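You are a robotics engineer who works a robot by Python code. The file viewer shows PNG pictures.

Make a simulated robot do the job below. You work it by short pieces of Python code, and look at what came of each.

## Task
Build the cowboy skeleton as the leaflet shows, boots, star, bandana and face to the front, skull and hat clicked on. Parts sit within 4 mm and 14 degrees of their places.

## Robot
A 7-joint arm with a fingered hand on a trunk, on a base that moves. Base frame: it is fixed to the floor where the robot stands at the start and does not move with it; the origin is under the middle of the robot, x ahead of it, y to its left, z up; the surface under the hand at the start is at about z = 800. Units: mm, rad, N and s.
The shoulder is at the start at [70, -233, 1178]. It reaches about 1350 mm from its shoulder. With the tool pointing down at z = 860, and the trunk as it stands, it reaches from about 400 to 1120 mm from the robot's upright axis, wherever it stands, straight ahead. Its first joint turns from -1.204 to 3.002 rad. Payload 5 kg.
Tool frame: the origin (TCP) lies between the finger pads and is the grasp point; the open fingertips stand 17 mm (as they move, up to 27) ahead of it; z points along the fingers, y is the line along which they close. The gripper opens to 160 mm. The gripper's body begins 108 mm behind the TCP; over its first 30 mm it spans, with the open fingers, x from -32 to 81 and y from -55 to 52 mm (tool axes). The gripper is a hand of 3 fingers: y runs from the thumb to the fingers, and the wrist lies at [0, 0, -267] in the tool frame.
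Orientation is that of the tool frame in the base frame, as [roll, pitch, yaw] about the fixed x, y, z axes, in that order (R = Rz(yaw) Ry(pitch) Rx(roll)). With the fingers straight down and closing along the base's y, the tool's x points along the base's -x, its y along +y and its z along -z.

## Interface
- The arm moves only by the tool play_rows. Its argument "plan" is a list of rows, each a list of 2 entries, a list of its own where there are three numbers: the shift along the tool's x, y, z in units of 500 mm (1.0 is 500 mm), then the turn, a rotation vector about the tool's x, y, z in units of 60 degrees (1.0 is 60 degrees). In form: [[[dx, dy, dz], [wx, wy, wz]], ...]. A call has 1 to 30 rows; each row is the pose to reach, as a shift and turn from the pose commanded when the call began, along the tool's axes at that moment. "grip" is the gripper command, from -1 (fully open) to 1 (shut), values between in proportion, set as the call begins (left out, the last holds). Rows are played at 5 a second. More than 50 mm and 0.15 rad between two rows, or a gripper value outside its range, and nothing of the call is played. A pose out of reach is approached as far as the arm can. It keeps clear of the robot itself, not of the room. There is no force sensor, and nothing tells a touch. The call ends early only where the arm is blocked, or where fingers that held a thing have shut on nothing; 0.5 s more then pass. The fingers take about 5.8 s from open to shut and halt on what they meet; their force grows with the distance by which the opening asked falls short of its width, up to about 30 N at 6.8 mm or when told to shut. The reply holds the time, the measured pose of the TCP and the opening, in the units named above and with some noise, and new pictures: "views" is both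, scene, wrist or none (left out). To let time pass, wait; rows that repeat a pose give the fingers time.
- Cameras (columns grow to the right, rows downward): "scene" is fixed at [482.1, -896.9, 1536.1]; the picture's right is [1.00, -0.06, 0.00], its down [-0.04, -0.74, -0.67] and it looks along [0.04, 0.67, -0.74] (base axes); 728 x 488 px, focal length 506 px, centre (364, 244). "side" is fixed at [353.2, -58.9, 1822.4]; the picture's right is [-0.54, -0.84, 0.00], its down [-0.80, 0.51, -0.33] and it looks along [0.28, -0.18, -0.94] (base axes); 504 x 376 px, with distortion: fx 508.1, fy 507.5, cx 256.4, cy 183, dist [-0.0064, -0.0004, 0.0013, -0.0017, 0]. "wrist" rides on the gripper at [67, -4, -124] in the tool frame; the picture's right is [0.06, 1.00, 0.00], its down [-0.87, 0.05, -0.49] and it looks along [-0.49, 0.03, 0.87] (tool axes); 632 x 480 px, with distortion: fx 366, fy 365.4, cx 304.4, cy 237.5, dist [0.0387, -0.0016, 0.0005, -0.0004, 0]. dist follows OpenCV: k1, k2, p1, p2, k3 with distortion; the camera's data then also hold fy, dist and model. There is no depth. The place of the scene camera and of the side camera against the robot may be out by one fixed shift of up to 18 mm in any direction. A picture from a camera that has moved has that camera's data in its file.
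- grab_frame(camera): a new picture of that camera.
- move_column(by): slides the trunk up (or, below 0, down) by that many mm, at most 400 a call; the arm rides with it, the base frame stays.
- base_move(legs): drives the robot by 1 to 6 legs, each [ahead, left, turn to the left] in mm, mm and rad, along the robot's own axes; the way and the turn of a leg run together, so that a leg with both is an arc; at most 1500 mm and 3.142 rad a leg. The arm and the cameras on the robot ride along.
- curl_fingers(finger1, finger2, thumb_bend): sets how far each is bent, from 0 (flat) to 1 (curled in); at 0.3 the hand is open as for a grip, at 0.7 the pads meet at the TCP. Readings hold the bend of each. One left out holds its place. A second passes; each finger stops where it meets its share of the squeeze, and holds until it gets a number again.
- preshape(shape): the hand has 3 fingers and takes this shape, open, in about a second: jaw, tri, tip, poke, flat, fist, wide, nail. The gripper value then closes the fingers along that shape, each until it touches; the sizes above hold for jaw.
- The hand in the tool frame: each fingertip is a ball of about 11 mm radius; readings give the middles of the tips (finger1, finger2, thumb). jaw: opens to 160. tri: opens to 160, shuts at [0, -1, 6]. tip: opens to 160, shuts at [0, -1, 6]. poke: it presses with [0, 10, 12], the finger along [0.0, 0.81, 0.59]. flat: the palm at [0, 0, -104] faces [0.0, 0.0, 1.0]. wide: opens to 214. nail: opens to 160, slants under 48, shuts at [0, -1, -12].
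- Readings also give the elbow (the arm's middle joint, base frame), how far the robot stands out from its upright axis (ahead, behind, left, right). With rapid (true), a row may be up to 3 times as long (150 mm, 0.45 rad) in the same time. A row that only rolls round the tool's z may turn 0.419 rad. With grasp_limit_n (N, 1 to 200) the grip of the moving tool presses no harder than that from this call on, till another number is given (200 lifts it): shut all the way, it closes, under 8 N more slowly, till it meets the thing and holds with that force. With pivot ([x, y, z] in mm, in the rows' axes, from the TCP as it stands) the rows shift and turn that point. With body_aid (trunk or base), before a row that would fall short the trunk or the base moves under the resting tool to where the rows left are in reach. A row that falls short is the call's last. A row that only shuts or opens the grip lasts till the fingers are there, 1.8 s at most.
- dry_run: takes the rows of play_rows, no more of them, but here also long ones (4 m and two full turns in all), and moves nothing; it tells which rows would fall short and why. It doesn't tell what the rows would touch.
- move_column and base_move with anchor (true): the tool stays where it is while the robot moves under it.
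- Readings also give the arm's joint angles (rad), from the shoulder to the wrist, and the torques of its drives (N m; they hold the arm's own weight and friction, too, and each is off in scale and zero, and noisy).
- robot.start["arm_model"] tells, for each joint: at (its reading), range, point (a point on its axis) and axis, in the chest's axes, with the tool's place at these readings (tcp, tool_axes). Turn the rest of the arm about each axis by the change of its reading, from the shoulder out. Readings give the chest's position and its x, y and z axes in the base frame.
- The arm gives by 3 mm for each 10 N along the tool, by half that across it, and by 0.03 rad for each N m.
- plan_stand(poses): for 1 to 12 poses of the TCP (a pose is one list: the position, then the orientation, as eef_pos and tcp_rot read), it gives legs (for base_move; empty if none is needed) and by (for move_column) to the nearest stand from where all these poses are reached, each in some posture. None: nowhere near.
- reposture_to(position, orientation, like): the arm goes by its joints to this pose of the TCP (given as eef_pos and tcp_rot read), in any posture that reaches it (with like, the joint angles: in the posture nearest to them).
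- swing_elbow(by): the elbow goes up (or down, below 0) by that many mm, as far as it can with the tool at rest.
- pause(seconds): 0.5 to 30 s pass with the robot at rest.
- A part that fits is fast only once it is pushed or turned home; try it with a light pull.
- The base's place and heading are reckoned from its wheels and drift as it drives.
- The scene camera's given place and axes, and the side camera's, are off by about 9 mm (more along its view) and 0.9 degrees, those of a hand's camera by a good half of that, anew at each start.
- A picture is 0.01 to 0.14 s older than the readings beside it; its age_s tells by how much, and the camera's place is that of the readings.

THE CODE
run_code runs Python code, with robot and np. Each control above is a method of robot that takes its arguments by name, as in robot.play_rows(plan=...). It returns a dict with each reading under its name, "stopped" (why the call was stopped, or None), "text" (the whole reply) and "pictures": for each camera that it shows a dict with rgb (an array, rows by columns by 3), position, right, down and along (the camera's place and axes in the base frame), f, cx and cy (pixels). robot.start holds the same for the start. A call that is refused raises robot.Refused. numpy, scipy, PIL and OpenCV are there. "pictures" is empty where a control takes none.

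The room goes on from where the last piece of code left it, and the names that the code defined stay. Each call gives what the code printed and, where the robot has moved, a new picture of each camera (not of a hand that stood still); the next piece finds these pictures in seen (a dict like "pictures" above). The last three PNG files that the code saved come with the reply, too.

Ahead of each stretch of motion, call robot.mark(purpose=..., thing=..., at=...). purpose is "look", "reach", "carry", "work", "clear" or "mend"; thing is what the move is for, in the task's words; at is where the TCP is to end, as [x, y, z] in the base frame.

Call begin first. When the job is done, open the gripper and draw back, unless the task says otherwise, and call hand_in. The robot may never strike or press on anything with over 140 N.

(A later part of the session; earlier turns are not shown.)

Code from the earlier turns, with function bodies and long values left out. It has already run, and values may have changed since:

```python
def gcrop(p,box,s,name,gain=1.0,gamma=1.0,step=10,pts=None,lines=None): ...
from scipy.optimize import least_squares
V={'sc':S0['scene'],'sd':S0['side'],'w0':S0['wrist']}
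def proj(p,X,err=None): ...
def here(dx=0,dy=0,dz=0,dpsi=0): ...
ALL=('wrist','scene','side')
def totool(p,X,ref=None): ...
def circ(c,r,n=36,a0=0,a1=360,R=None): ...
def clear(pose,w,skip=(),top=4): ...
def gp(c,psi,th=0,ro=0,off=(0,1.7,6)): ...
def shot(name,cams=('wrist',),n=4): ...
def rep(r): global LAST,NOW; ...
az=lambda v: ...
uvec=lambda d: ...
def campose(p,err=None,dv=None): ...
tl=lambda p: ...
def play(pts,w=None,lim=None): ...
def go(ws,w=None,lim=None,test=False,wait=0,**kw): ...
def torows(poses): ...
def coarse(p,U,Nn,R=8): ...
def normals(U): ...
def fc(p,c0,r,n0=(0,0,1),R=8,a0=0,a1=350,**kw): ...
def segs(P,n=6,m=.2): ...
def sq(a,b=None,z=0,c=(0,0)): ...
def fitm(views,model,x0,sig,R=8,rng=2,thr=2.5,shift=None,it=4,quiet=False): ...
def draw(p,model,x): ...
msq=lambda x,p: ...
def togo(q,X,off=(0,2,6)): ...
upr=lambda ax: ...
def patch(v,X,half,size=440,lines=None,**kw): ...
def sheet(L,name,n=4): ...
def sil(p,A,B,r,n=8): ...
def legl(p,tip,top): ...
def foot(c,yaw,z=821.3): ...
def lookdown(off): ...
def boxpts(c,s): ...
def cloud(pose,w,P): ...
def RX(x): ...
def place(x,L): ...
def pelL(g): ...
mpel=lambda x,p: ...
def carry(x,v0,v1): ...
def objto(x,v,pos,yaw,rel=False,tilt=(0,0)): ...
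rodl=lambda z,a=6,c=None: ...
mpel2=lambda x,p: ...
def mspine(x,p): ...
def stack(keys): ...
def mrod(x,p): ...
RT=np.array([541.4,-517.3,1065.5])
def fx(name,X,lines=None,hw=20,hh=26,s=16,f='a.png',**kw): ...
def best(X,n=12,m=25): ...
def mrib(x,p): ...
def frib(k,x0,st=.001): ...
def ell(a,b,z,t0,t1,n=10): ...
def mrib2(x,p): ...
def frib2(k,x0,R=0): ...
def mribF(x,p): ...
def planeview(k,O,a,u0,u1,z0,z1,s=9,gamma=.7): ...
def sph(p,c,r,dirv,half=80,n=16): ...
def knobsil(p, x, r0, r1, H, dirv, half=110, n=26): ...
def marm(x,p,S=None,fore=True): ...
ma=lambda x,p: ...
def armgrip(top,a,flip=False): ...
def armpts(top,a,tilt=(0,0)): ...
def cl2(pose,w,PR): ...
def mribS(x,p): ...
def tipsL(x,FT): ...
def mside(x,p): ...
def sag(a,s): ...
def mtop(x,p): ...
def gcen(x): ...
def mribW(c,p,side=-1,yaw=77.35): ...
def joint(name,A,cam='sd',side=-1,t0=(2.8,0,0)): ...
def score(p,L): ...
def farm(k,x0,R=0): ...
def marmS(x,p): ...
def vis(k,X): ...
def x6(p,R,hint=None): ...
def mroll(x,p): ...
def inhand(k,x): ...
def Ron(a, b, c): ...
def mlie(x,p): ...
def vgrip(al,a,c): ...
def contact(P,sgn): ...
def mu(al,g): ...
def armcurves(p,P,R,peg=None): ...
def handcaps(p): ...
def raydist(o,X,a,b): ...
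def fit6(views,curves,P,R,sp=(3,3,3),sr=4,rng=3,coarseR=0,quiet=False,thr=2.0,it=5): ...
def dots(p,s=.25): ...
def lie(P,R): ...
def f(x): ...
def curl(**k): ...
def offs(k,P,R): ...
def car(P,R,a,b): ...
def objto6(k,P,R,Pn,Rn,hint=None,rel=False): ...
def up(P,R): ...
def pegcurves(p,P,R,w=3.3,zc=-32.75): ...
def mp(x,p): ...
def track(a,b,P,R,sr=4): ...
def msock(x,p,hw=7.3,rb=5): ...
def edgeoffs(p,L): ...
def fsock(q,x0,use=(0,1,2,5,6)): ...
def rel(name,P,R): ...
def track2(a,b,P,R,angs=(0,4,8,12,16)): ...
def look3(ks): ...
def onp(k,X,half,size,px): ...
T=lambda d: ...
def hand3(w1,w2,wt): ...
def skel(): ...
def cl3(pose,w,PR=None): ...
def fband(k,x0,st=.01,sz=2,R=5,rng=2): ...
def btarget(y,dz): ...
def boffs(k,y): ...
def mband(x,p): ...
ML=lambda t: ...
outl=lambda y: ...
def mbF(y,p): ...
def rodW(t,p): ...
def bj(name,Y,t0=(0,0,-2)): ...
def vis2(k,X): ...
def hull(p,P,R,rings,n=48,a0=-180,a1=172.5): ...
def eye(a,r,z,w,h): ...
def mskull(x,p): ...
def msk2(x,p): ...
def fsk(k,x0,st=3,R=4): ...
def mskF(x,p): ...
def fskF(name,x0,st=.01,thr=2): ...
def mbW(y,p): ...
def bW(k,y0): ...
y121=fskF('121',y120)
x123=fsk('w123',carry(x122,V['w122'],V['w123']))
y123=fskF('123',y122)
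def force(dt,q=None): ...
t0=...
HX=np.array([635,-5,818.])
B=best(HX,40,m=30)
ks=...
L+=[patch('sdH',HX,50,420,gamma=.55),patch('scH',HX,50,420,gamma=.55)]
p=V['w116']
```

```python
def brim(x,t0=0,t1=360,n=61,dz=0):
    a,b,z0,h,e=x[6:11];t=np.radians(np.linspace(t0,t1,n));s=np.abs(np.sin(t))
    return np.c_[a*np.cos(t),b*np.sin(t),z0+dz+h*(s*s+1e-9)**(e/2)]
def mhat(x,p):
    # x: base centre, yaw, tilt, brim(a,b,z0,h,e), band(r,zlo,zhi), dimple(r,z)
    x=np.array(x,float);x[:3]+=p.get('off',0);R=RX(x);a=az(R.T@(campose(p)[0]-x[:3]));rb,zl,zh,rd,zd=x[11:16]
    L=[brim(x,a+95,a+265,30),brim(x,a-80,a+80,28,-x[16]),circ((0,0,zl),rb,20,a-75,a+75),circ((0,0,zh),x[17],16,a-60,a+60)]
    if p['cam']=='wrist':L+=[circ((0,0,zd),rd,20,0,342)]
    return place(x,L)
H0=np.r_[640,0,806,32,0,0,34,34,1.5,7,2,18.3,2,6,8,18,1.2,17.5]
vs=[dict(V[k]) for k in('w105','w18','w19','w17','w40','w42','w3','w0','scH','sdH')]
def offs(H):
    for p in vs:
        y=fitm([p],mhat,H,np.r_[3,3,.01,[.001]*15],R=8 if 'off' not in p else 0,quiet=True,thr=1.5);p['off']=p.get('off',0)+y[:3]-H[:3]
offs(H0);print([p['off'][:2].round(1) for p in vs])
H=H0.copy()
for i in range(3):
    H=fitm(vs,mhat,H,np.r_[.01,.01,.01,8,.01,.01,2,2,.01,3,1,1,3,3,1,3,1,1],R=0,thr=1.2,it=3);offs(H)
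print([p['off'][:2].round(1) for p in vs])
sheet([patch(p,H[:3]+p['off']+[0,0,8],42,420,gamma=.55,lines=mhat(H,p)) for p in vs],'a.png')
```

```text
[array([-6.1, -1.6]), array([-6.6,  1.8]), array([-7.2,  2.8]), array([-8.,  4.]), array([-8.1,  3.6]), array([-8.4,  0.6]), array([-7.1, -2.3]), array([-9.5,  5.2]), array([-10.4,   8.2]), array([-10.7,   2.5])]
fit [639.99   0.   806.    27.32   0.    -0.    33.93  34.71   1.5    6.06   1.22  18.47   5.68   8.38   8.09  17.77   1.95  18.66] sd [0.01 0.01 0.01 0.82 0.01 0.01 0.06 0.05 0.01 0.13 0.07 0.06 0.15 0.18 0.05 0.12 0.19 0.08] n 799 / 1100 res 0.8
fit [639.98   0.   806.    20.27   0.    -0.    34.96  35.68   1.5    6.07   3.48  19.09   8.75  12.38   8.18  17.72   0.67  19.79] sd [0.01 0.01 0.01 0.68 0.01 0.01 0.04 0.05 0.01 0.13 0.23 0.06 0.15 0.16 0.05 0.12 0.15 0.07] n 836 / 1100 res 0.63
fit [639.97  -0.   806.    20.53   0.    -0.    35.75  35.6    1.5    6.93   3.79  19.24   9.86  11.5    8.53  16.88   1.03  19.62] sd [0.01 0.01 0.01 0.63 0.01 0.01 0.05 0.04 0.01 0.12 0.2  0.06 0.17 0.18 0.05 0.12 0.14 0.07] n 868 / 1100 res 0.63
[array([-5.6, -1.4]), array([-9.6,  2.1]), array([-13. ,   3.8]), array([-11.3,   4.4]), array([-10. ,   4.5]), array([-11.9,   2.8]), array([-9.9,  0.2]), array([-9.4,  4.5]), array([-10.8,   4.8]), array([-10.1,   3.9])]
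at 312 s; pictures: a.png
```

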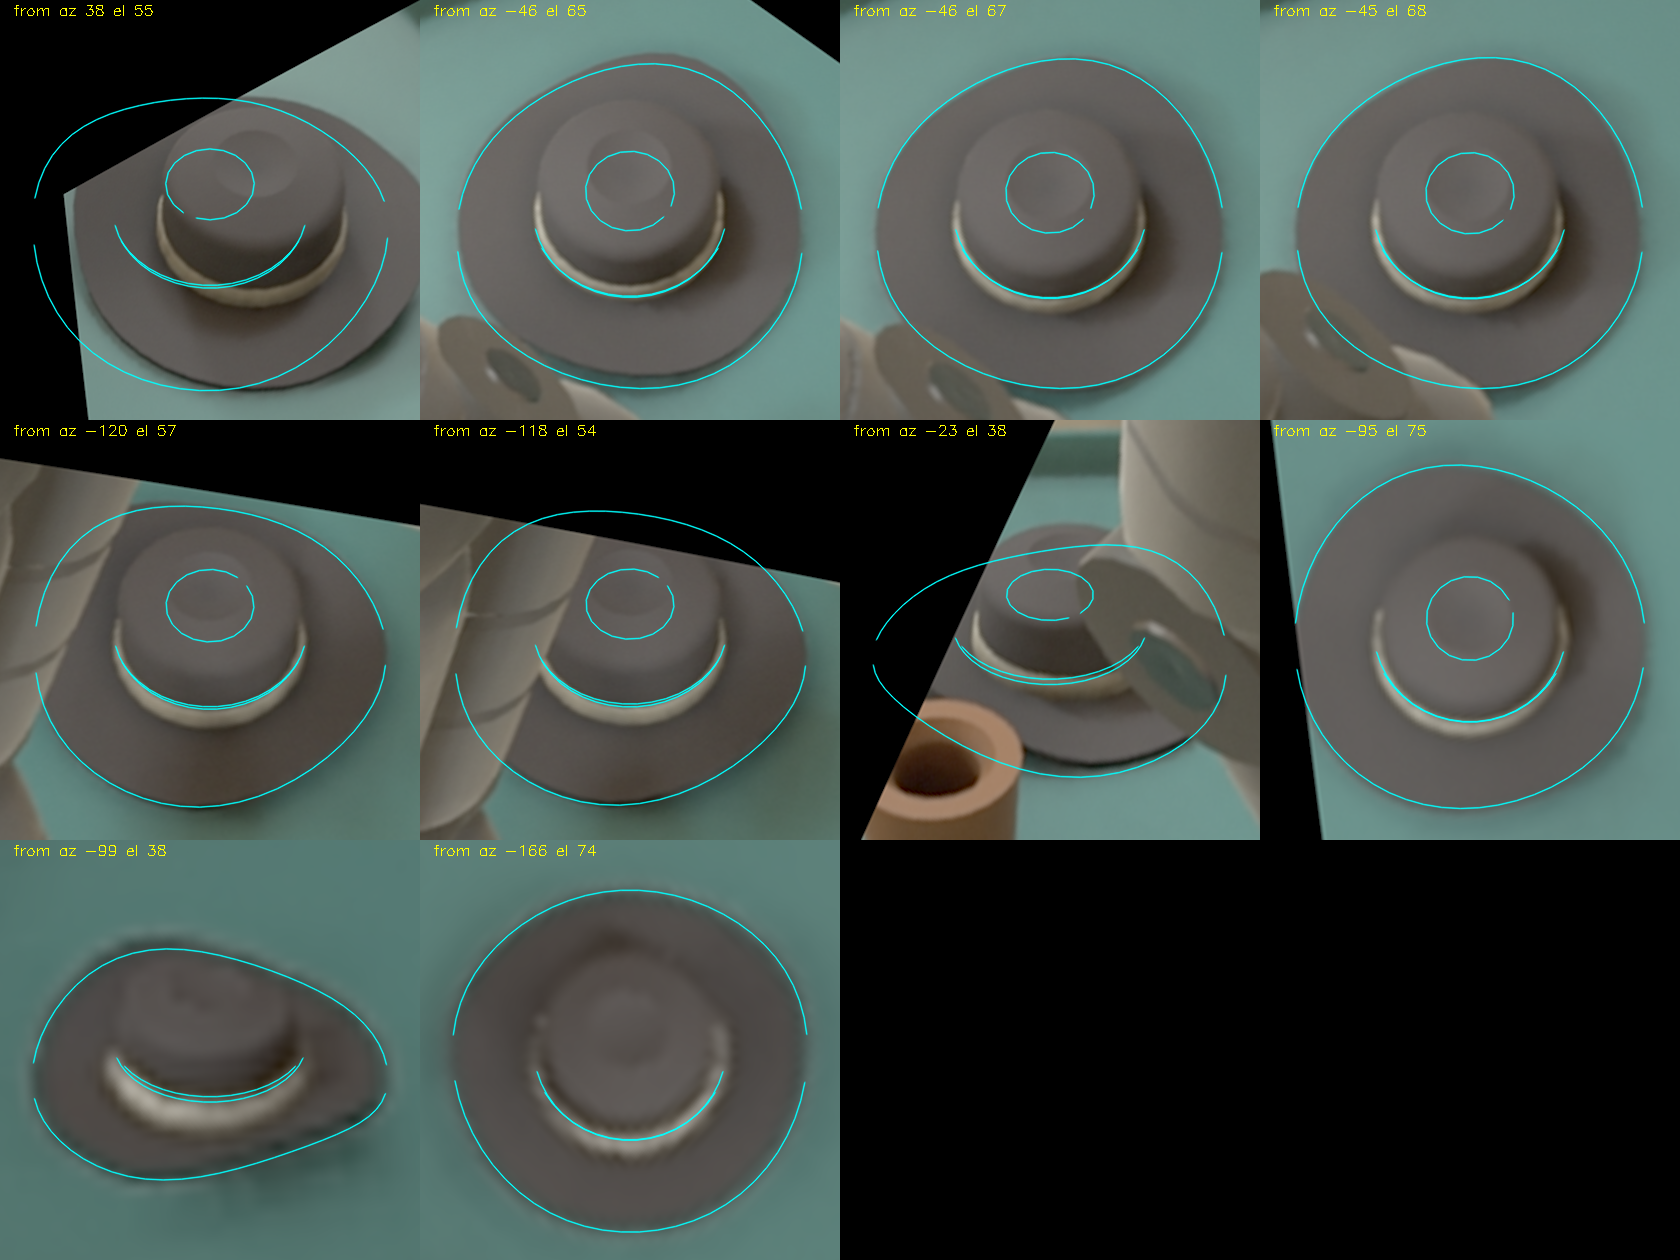

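```python
from scipy.ndimage import map_coordinates
def hatpts(p,c):
    im=p['f32'];u0=proj(p,c+[0,0,4]);O=[];BI=[];BO=[];a0=az(campose(p)[0]-c)
    for t in np.arange(0,360,4):
        u1=proj(p,c+[0,0,4]+35*uvec(t));s=np.linspace(.3,1.45,200);U=u0+s[:,None]*(u1-u0)
        ok=(U[:,0]>1)&(U[:,1]>1)&(U[:,0]<im.shape[1]-2)&(U[:,1]<im.shape[0]-2);U=U[ok];s=s[ok]
        if len(U)<30:continue
        v=np.stack([map_coordinates(im[...,i],U[:,::-1].T,order=1) for i in range(3)],1);st=np.linalg.norm(U[1]-U[0]);m=int(3/st)+1
        g=v[:,1]-v[:,0];i=np.argmax((g>16)&(s>.7))
        if i>m and i+m<len(g) and v[i-m].max()<62 and g[i+m]>22 and v[i+m,1]-v[i-m,1]>18:
            G=v[i-m:i+m+1,1];h=(G[:m].min()+G[-1])/2;j=len(G)-1-np.argmax(G[::-1]<h);O.append(U[i-m+j]+(U[1]-U[0])*(h-G[j])/(G[j+1]-G[j]))
        if abs((t-a0+180)%360-180)<70:
            r=v[:,0];i=np.argmax(r*(s<.68))
            if 70<r[i] and r[0]<60 and i+m+5<len(r) and r[min(i+2*m,len(r)-1)]<60:
                h=(r[i]+35)/2;BI.append(U[i-np.argmax(r[i::-1]<h)]+(U[1]-U[0])/2);BO.append(U[i+np.argmax(r[i:]<h)]-(U[1]-U[0])/2)
    return [np.array(a).reshape(-1,2) for a in(O,BI,BO)]
def radial(Cv,Q,u0):
    a=np.arctan2(*(Cv-u0).T[::-1]);r=np.linalg.norm(Cv-u0,axis=1);return np.linalg.norm(Q-u0,axis=1)-np.interp(np.arctan2(*(Q-u0).T[::-1]),a,r,period=2*np.pi)
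def hatcv(x): return place(x,[brim(x,0,358,180),brim(x,0,358,180,-x[14]),circ((0,0,x[13]),x[15],121),circ((0,0,x[12]),x[11],121)])
def hatres(x,p,D):
    Cs=[proj(p,c) for c in hatcv(x)];u0=proj(p,place(x,[np.array([0,0,4.])])[0])
    return np.r_[np.minimum(radial(Cs[0],D[0],u0),radial(Cs[1],D[0],u0)),radial(Cs[2],D[1],u0),radial(Cs[3],D[2],u0)]
hk=('w105','w102','w18','w19','w17','w40','w42','w3','w2','w0','scH','sdH')
c0=np.array([629,4,806.]);DD=[hatpts(V[k],c0) for k in hk];print([[len(a) for a in D] for D in DD])
P0=np.r_[25,35,35,1.5,7,2,19,2.5,6.5,1.2,18.3];SG=np.r_[20,2,2,.01,4,1,2,3,3,.5,1]
mk=lambda z,i:np.r_[c0+z[11+3*i:14+3*i],z[0],0,0,z[1:11]]
f=lambda z:np.r_[np.concatenate([hatres(mk(z,i),V[k],DD[i]) for i,k in enumerate(hk)])/.4,(z[:11]-P0)/SG,z[13::3]/.5]
s=least_squares(f,np.r_[P0,np.zeros(3*len(hk))],loss='soft_l1');z=s.x
print(z[:11],np.sqrt(np.diag(np.linalg.inv(s.jac.T@s.jac)))[:11]);print(c0+z[11:].reshape(-1,3),np.median(abs(s.fun))*.4)
sheet([patch(k,mk(z,i)[:3]+[0,0,8],42,420,gamma=.55,lines=hatcv(mk(z,i))+place(mk(z,i),[circ((0,0,20),8)])) for i,k in enumerate(hk)],'a.png')
```

```text
[[46, 1, 1], [41, 0, 0], [76, 20, 20], [75, 18, 18], [70, 17, 17], [41, 30, 30], [14, 32, 32], [20, 14, 14], [47, 12, 12], [75, 28, 28], [79, 29, 29], [90, 27, 27]]
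[22.62 35.87 36.5   1.5   7.47  5.92 19.62  4.58  6.21  3.51 17.89] [0.39 0.06 0.08 0.01 0.19 0.25 0.07 0.21 0.21 0.24 0.08]
[[629.76   5.1  807.13]
 [629.08   4.99 806.25]
 [629.1    3.75 805.6 ]
 [627.74   3.27 806.82]
 [629.02   3.9  805.47]
 [629.86   4.59 806.65]
 [628.5    3.79 805.29]
 [637.74  -0.66 817.27]
 [629.29   4.99 806.18]
 [630.78   3.58 806.79]
 [629.46   6.47 805.84]
 [629.94   4.51 805.75]] 0.2554595927515919
at 312 s; pictures: a.png
```

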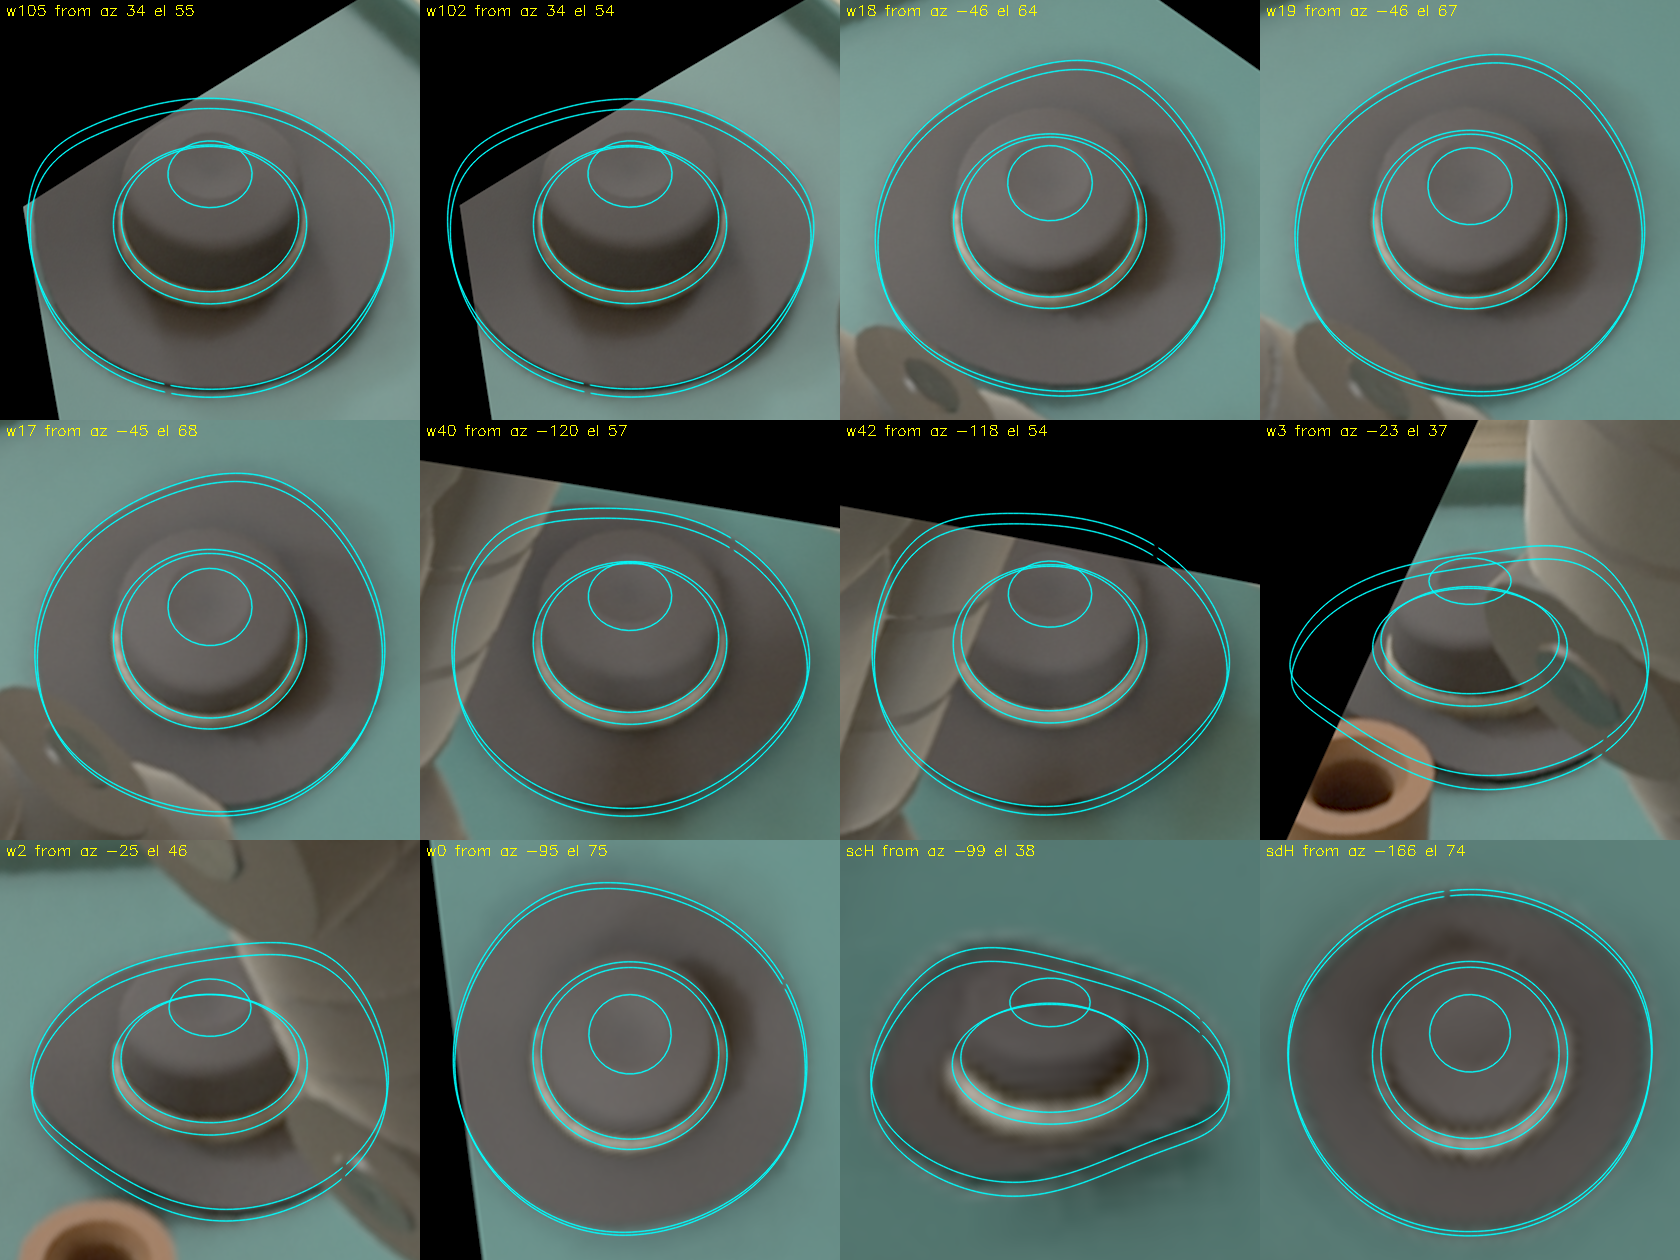

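```python
HP=z[:11].copy()
GH=gp([629.3,4.3,824],112.6,0,-1.8,(0,2,5.2))
ws=[here(dz=35),np.r_[548,-490,1160,79,1,-1.8],np.r_[578,-330,1155,90,0,-1.8],GH+[-6,-35,165,-2,0,0],GH+[0,0,55,0,0,0]]
pts=go(ws,test=True,v=[14,30,40,40,28])
cs=[cl3(p,50)[0] for p in pts[:16]];print(cs,[clear(p,50,skip=('skull','rod','rib','ribtop','ribs'),top=1)[0] for p in pts[-3:]])
assert min(cs)>20
robot.mark(purpose='clear',thing='skull',at=list(here(dz=35)[:3]))
play([here(dz=-.5),here(dz=0)]+list(pts[:3]),w=50,lim=10)
robot.mark(purpose='reach',thing='hat',at=list(GH[:3]))
play(pts[3:])
shot('125',ALL)
def fhat(k,x0,sz=.5,st=.01):
    D=hatpts(V[k],x0[:3]);sg=np.r_[5,5,sz,8,st,st]
    s=least_squares(lambda y:np.r_[hatres(np.r_[y,HP[1:]],V[k],D)/.4,(y-x0[:6])/sg],x0[:6],loss='soft_l1')
    print(s.x,np.sqrt(np.diag(np.linalg.inv(s.jac.T@s.jac))),[len(a) for a in D],np.median(abs(s.fun))*.4,'in tool',totool(V[k],s.x[:3]));return np.r_[s.x,HP[1:]]
h125=fhat('w125',np.r_[629.3,4.3,806,22.6,0,0])
sheet([patch('w125',h125[:3]+[0,0,8],42,700,gamma=.55,lines=l) for l in(hatcv(h125)+place(h125,[circ((0,0,21),8)]),None)],'a.png')
```

```text
23 rows: every row is in reach
[30.0, 37.2, 48.6, 64.1, 69.4, 53.1, 49.1, 53.5, 72.7, 94.8, 120.5, 149.7, 179.0, 207.1, 232.1, 260.6] [(38.6, 'hat', 'f-15d'), (21.1, 'hat', 'f-15d'), (15.8, 'hat', 'f-15d')]
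t 313.9 stop None tcp [ 538.73 -514.46 1120.33] d [-0.13  1.78 -0.66] drot [-0.   -0.16 -0.05] w 49.3 meas-cam [ 0.27  0.16 -0.03]
  tips [[14.2, 34.6, 5.2], [-14.5, 35.0, 5.6], [-0.2, -36.5, 4.8]] q [1.991, 1.354, -2.14, 2.189, -1.403, -0.068, 2.587] tq [27.41, -16.21, 16.63, 1.54, -0.19, -0.13, -0.03] chest [4.1, -7.3, 1517.9]
t 318.3 stop None tcp [625.55   3.48 884.66] d [-1.75  0.02  0.52] drot [-0.25  0.15 -0.22] w 49.3 meas-cam [ 0.45 -0.48 -1.06]
  tips [[14.2, 34.6, 5.2], [-14.5, 35.0, 5.6], [-0.2, -36.5, 4.8]] q [1.501, 0.293, -2.107, 1.834, -1.037, -0.237, 2.681] tq [54.49, 0.8, 15.95, 4.87, 0.0, -0.24, -0.09] chest [7.5, -4.5, 1519.4]
[626.98   3.5  807.55  19.37  -0.     0.  ] [0.04 0.1  0.24 1.04 0.01 0.01] [82, 13, 13] 0.29411512688753305 in tool [-0.3  -0.78 77.12]
at 318 s; pictures: scene, wrist, side, a.png
```

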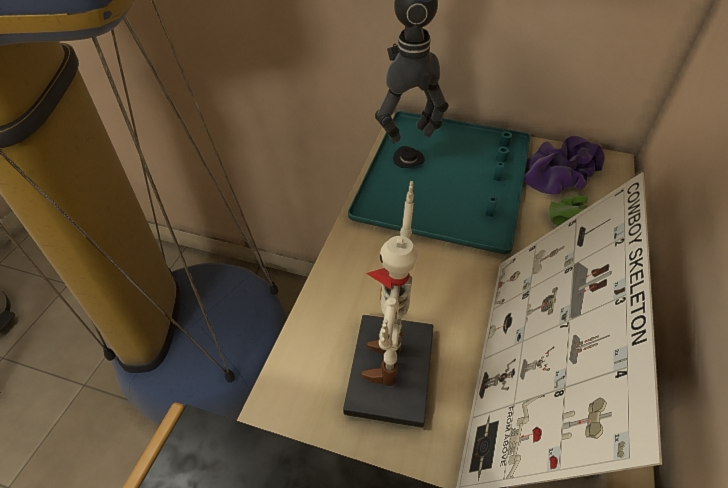

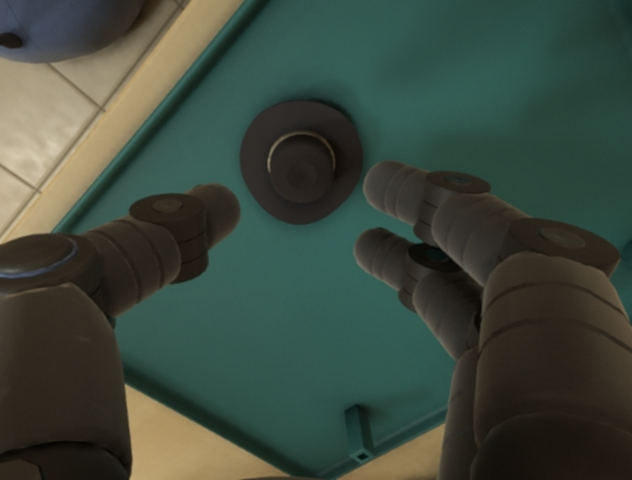

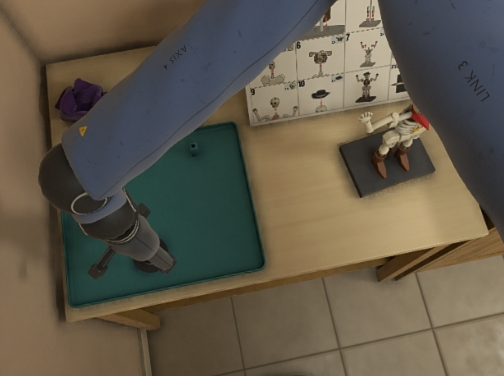

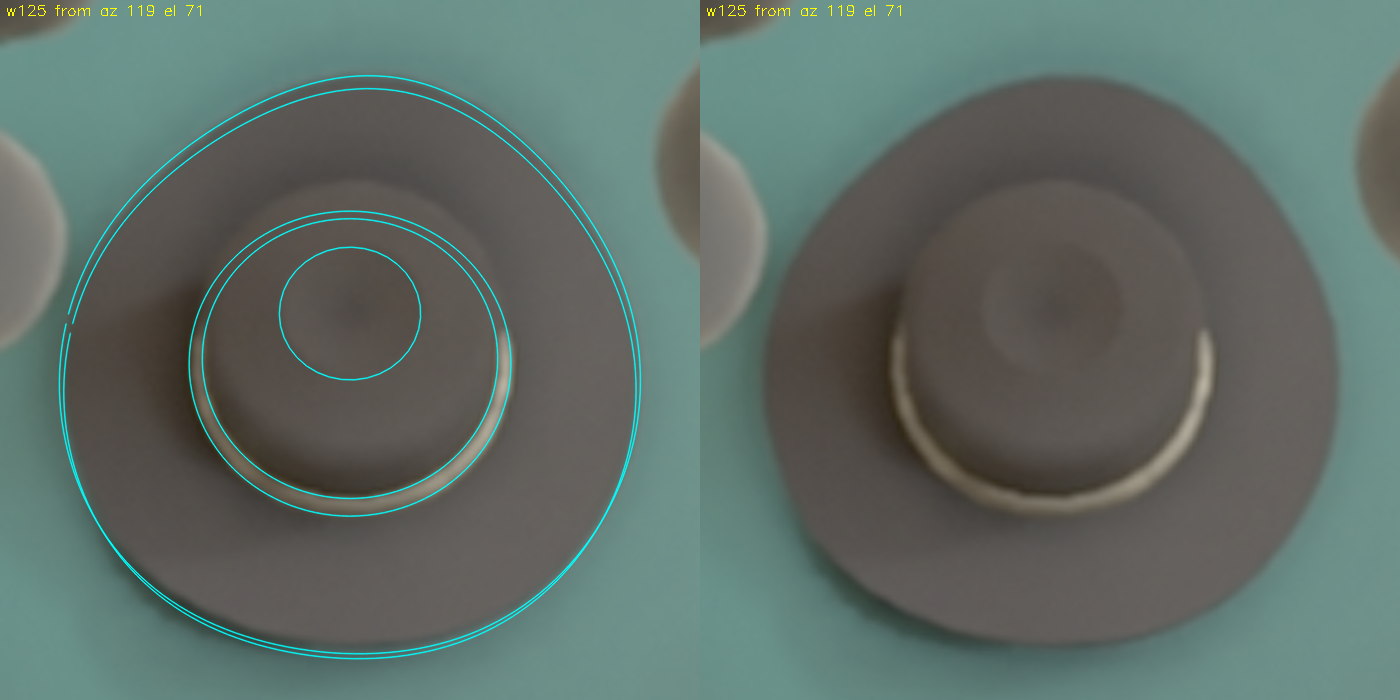

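```python
hatpts0=hatpts
def hatpts(p,c):
    im=p['f32'];u0=proj(p,c+[0,0,4]);O0,BI,BO=hatpts0(p,c);O=[]
    for u in O0:
        n=(u-u0)/np.linalg.norm(u-u0);s=np.linspace(-6,4,101);U=u+s[:,None]*n
        v=np.stack([map_coordinates(im[...,i],U[:,::-1].T,order=1,mode='nearest') for i in range(3)],1)
        A=np.c_[v[:10].mean(0),v[-10:].mean(0)];al=np.linalg.lstsq(A,v.T,rcond=None)[0][0];j=np.argmax(al<.5)
        if 10<j<90:O.append(U[j-1]+(U[j]-U[j-1])*(al[j-1]-.5)/(al[j-1]-al[j]))
    return [np.array(O).reshape(-1,2),BI,BO]
hk=('w105','w102','w18','w19','w17','w40','w42','w125','w2','w0','scH','sdH')
DD=[hatpts(V[k],c0) for k in hk]
P0=np.r_[22,35.5,35.5,2.5,7,3,19,3.5,7.5,2,18.3]
s=least_squares(f,np.r_[P0,np.zeros(3*len(hk))],loss='soft_l1');z=s.x;HP=z[:11].copy()
print(z[:11],np.sqrt(np.diag(np.linalg.inv(s.jac.T@s.jac)))[:11]);print(c0+z[11:].reshape(-1,3),np.median(abs(s.fun))*.4)
for i,k in enumerate(hk):print(k,end=' ');fhat(k,mk(z,i))
sheet([patch(k,mk(z,i)[:3]+[0,0,8],42,420,gamma=.55,lines=hatcv(mk(z,i))[:2]+place(mk(z,i),[circ((0,0,23),8.3)])) for i,k in enumerate(hk)],'a.png')
sheet([patch(hk[i],mk(z,i)[:3]+[0,0,12],26,560,gamma=.7,gain=2.5,lines=place(mk(z,i),[circ((0,0,23),8.3,a0=a+20,a1=a+160),circ((0,0,19),17,a0=a,a1=a+100),circ((0,0,13),17.6,a0=a,a1=a+100)])) for i,a in((0,12),(5,-142),(8,-140))],'b.png')
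```

```text
[20.1  35.65 35.79  2.5   8.81  4.87 19.47  5.62  7.97 -0.   18.01] [0.29 0.06 0.07 0.01 0.13 0.13 0.07 0.2  0.18 0.17 0.06]
[[629.7    5.47 806.22]
 [629.1    5.4  805.44]
 [628.75   3.69 804.23]
 [627.37   3.22 805.49]
 [628.44   4.02 803.65]
 [629.31   3.67 807.12]
 [627.97   2.86 805.6 ]
 [626.77   3.46 806.71]
 [630.93   4.21 806.65]
 [630.52   3.36 806.4 ]
 [629.32   6.06 805.02]
 [629.52   4.33 806.27]] 0.19747953899810256
w105 [629.76   5.37 806.29  21.46  -0.    -0.  ] [0.12 0.09 0.2  1.14 0.01 0.01] [46, 0, 0] 0.19534208568015998 in tool [ 44.22 101.92  35.71]
w102 [629.08   5.28 805.3   21.8   -0.    -0.  ] [0.11 0.1  0.2  1.13 0.01 0.01] [43, 0, 0] 0.1945302285126047 in tool [ 47.33 102.87  35.73]
w18 [628.74   3.7  804.21  20.21  -0.    -0.  ] [0.06 0.05 0.12 0.49 0.01 0.01] [76, 21, 21] 0.19463742510394155 in tool [ 21.64 -63.58  54.45]
w19 [627.35   3.23 805.45  20.34  -0.    -0.  ] [0.07 0.05 0.15 0.61 0.01 0.01] [74, 19, 19] 0.15696637381245715 in tool [  7.96 -63.69  76.43]
w17 [628.46   4.02 803.62  20.69  -0.    -0.  ] [0.07 0.06 0.17 0.68 0.01 0.01] [70, 17, 17] 0.14750073890085602 in tool [  2.7  -65.01  85.02]
w40 [629.36   3.69 806.96  17.86   0.    -0.  ] [0.09 0.12 0.23 0.76 0.01 0.01] [41, 31, 31] 0.16890446744779197 in tool [-124.1    53.98    6.8 ]
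w42 [627.98   2.87 805.55  19.84   0.    -0.  ] [0.12 0.21 0.39 3.72 0.01 0.01] [14, 34, 34] 0.1803376205024083 in tool [-118.29   56.32   -7.24]
w125 [626.77   3.49 806.81  20.16  -0.    -0.  ] [0.04 0.06 0.16 0.81 0.01 0.01] [84, 15, 15] 0.12895060330610875 in tool [-0.23 -0.99 77.85]
w2 [631.21   4.11 806.97  18.21   0.     0.  ] [0.38 0.12 0.42 1.07 0.01 0.01] [48, 11, 11] 0.21197827626321164 in tool [-24.8  160.55 140.06]
w0 [630.49   3.32 806.54  18.4   -0.    -0.  ] [0.06 0.09 0.33 1.36 0.01 0.01] [76, 28, 28] 0.1458346681413314 in tool [ 58.26  94.82 246.17]
scH [629.38   7.04 804.33  13.05  -0.    -0.  ] [0.3  1.32 1.05 2.34 0.01 0.01] [80, 29, 29] 0.350495119916131 in tool [152.86  49.89 107.37]
sdH [629.45   4.36 806.55  20.51   0.    -0.  ] [0.2  0.14 0.6  5.17 0.01 0.01] [90, 26, 26] 0.18201092811935116 in tool [540.12 -31.62 323.02]
at 318 s; pictures: a.png, b.png
```

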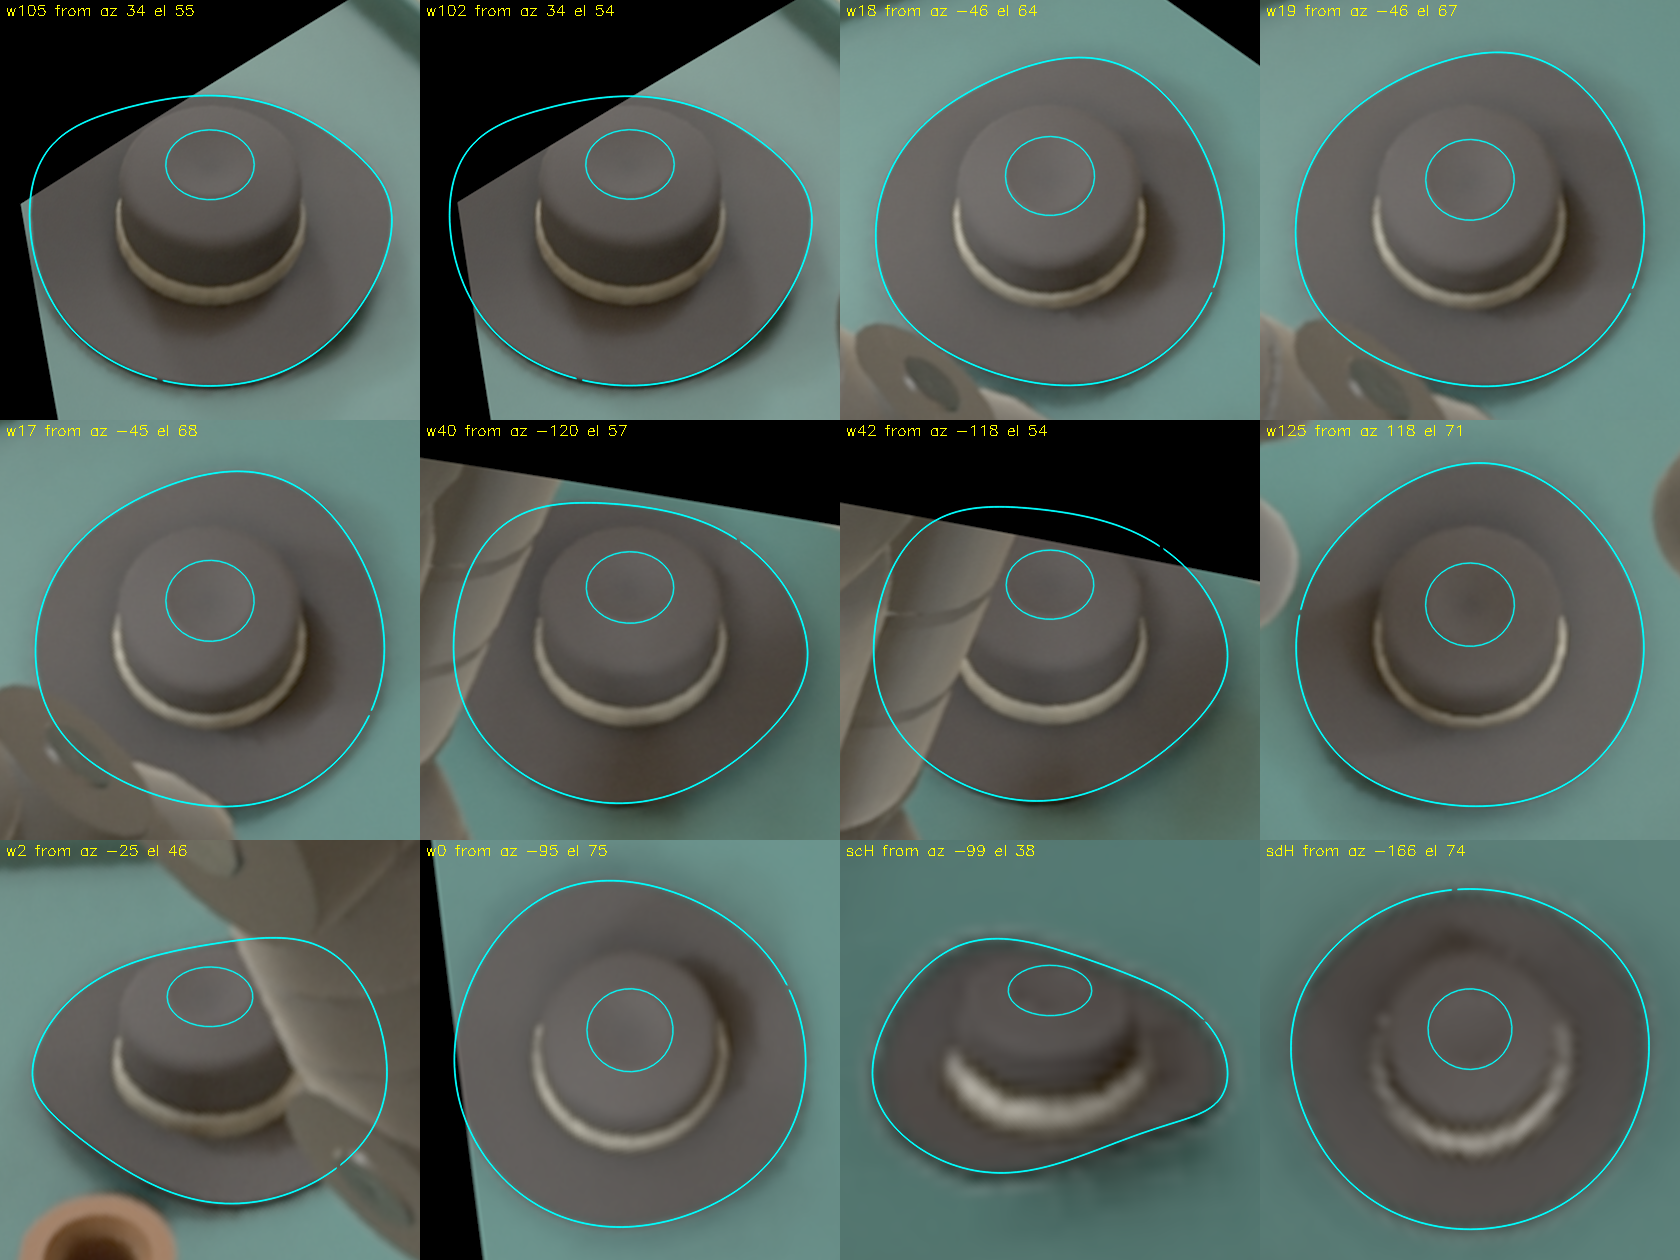

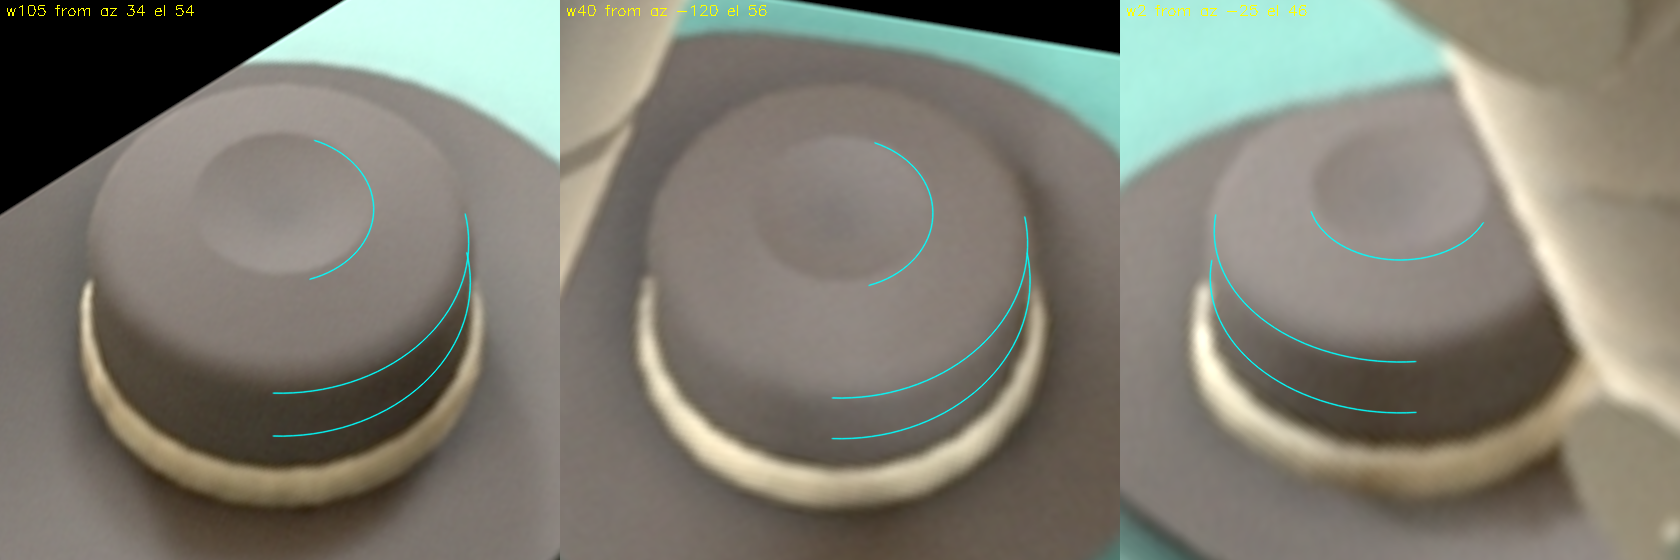

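```python
h125=fhat('w125',np.r_[627,3.5,806,20.1,0,0])
d=togo(V['w125'],h125[:3]+[0,0,18],(0,2.2,5.2));print(d)
go([here(d[0],d[1],-25,-2.3),here(*d,-2.3)],v=[14,8])
shot('126',ALL);h126=fhat('w126',h125,sz=1.5);print(togo(V['w126'],h126[:3]+[0,0,17.5],(0,2.2,5.2)))
sheet([patch('w126',h126[:3]+[0,0,8],48,700,gamma=.55,lines=hatcv(h126)+place(h126,[circ((0,0,24),8)])),patch('sc126',h126[:3]+[0,0,8],60,700,gamma=.55)],'a.png')
```

```text
[626.78   3.48 806.78  20.13  -0.    -0.  ] [0.04 0.06 0.17 0.81 0.01 0.01] [82, 15, 15] 0.14286663369739827 in tool [-0.24 -0.99 77.88]
[ -0.94  -0.88 -54.74]
t 320.4 stop None tcp [624.73   2.95 829.42] d [-1.63  0.36  0.02] drot [-0.16  0.24  0.22] w 49.3 meas-cam [ 0.57 -1.25 -0.12]
  tips [[14.2, 34.6, 5.2], [-14.5, 35.0, 5.6], [-0.2, -36.5, 4.8]] q [1.429, 0.281, -2.135, 1.763, -0.988, -0.271, 2.656] tq [54.06, 0.32, 15.71, 5.23, 0.13, -0.28, -0.08] chest [7.4, -4.3, 1519.2]
[626.99   4.82 805.91  19.38  -0.     0.  ] [0.05 0.09 0.16 0.63 0.01 0.01] [55, 17, 17] 0.2675871190345731 in tool [ 0.99  2.16 23.57]
[ 0.07  1.06 -0.87]
at 320 s; pictures: scene, wrist, side, a.png
```

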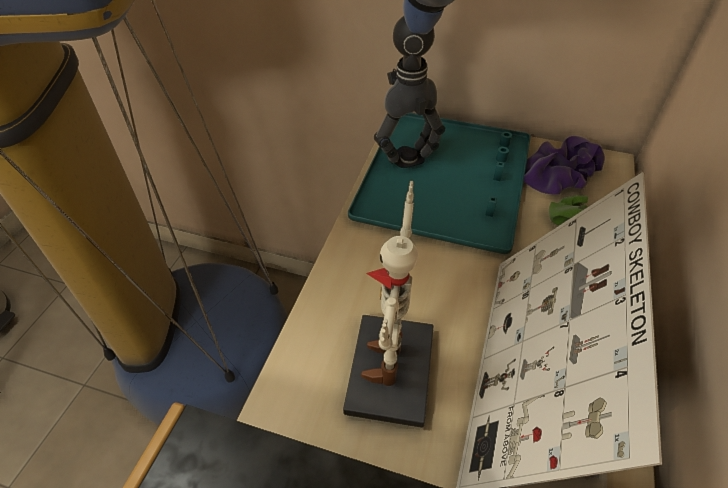

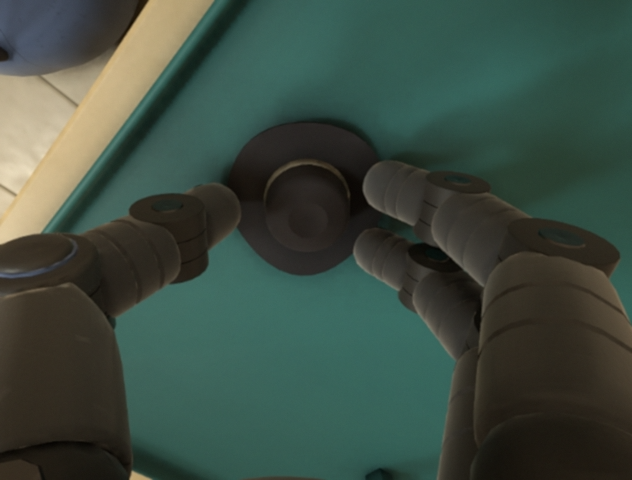

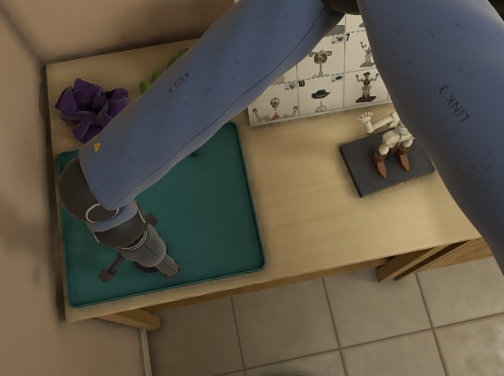

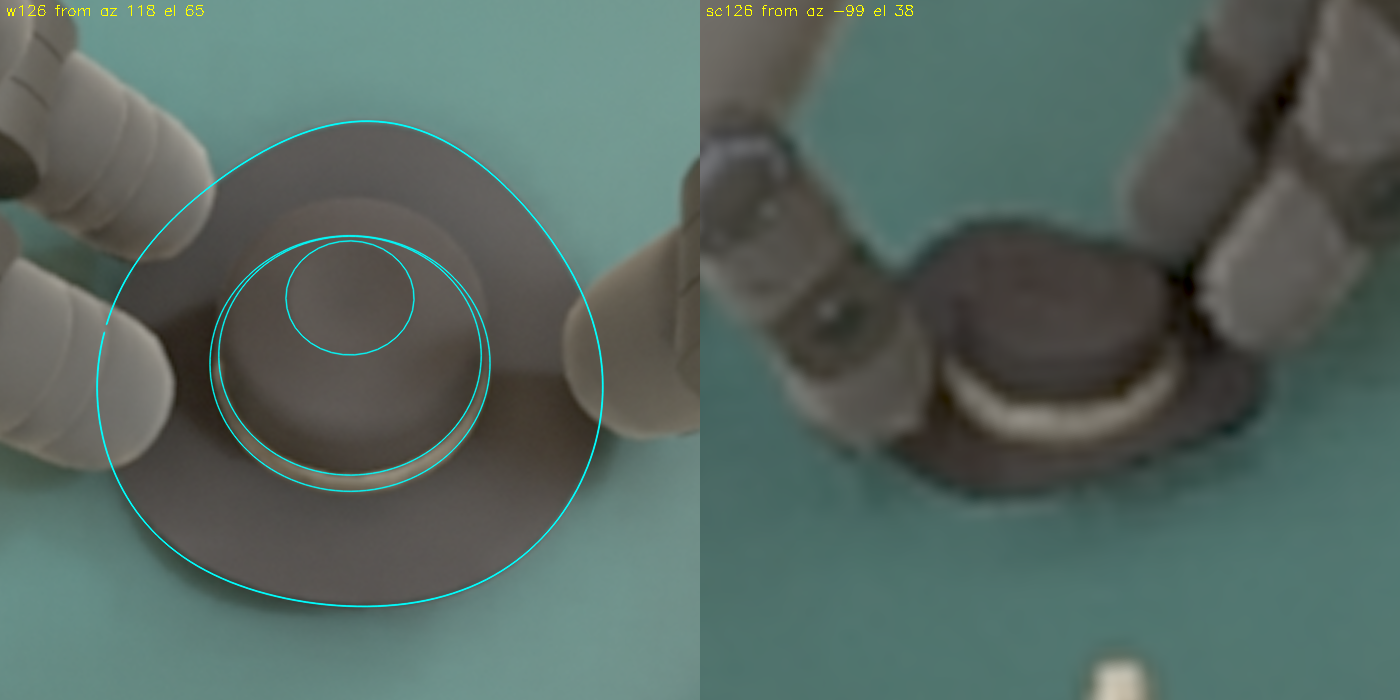

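```python
play([here(0.2,0.8,-0.8)]*6,w=25.5,lim=5)
shot('127',ALL);h127=fhat('w127',h126,sz=1.5,st=2)
sheet([patch('w127',h127[:3]+[0,0,8],48,700,gamma=.55,lines=hatcv(h127)+place(h127,[circ((0,0,24),8,a0=0,a1=180)])),patch('sc127',h126[:3]+[0,0,8],60,700,gamma=.55)],'a.png')
```

```text
t 321.9 stop None tcp [624.58   3.67 826.8 ] d [-1.99  0.28 -1.8 ] drot [-0.11  0.18  0.41] w 29.4 meas-cam [-0.08 -0.57  0.7 ]
  tips [[15.0, 25.5, 6.3], [-15.6, 25.2, 5.8], [0.1, -24.7, 3.6]] q [1.428, 0.279, -2.133, 1.758, -0.988, -0.271, 2.656] tq [53.41, 0.23, 16.23, 4.56, -0.15, -0.09, -0.03] chest [7.5, -4.3, 1519.2]
[626.34   5.89 806.47  21.68  -0.98   4.75] [0.15 0.22 0.43 1.1  0.49 0.77] [46, 13, 13] 0.49568769274160474 in tool [ 1.47  1.87 20.4 ]
at 322 s; pictures: scene, wrist, side, a.png
```

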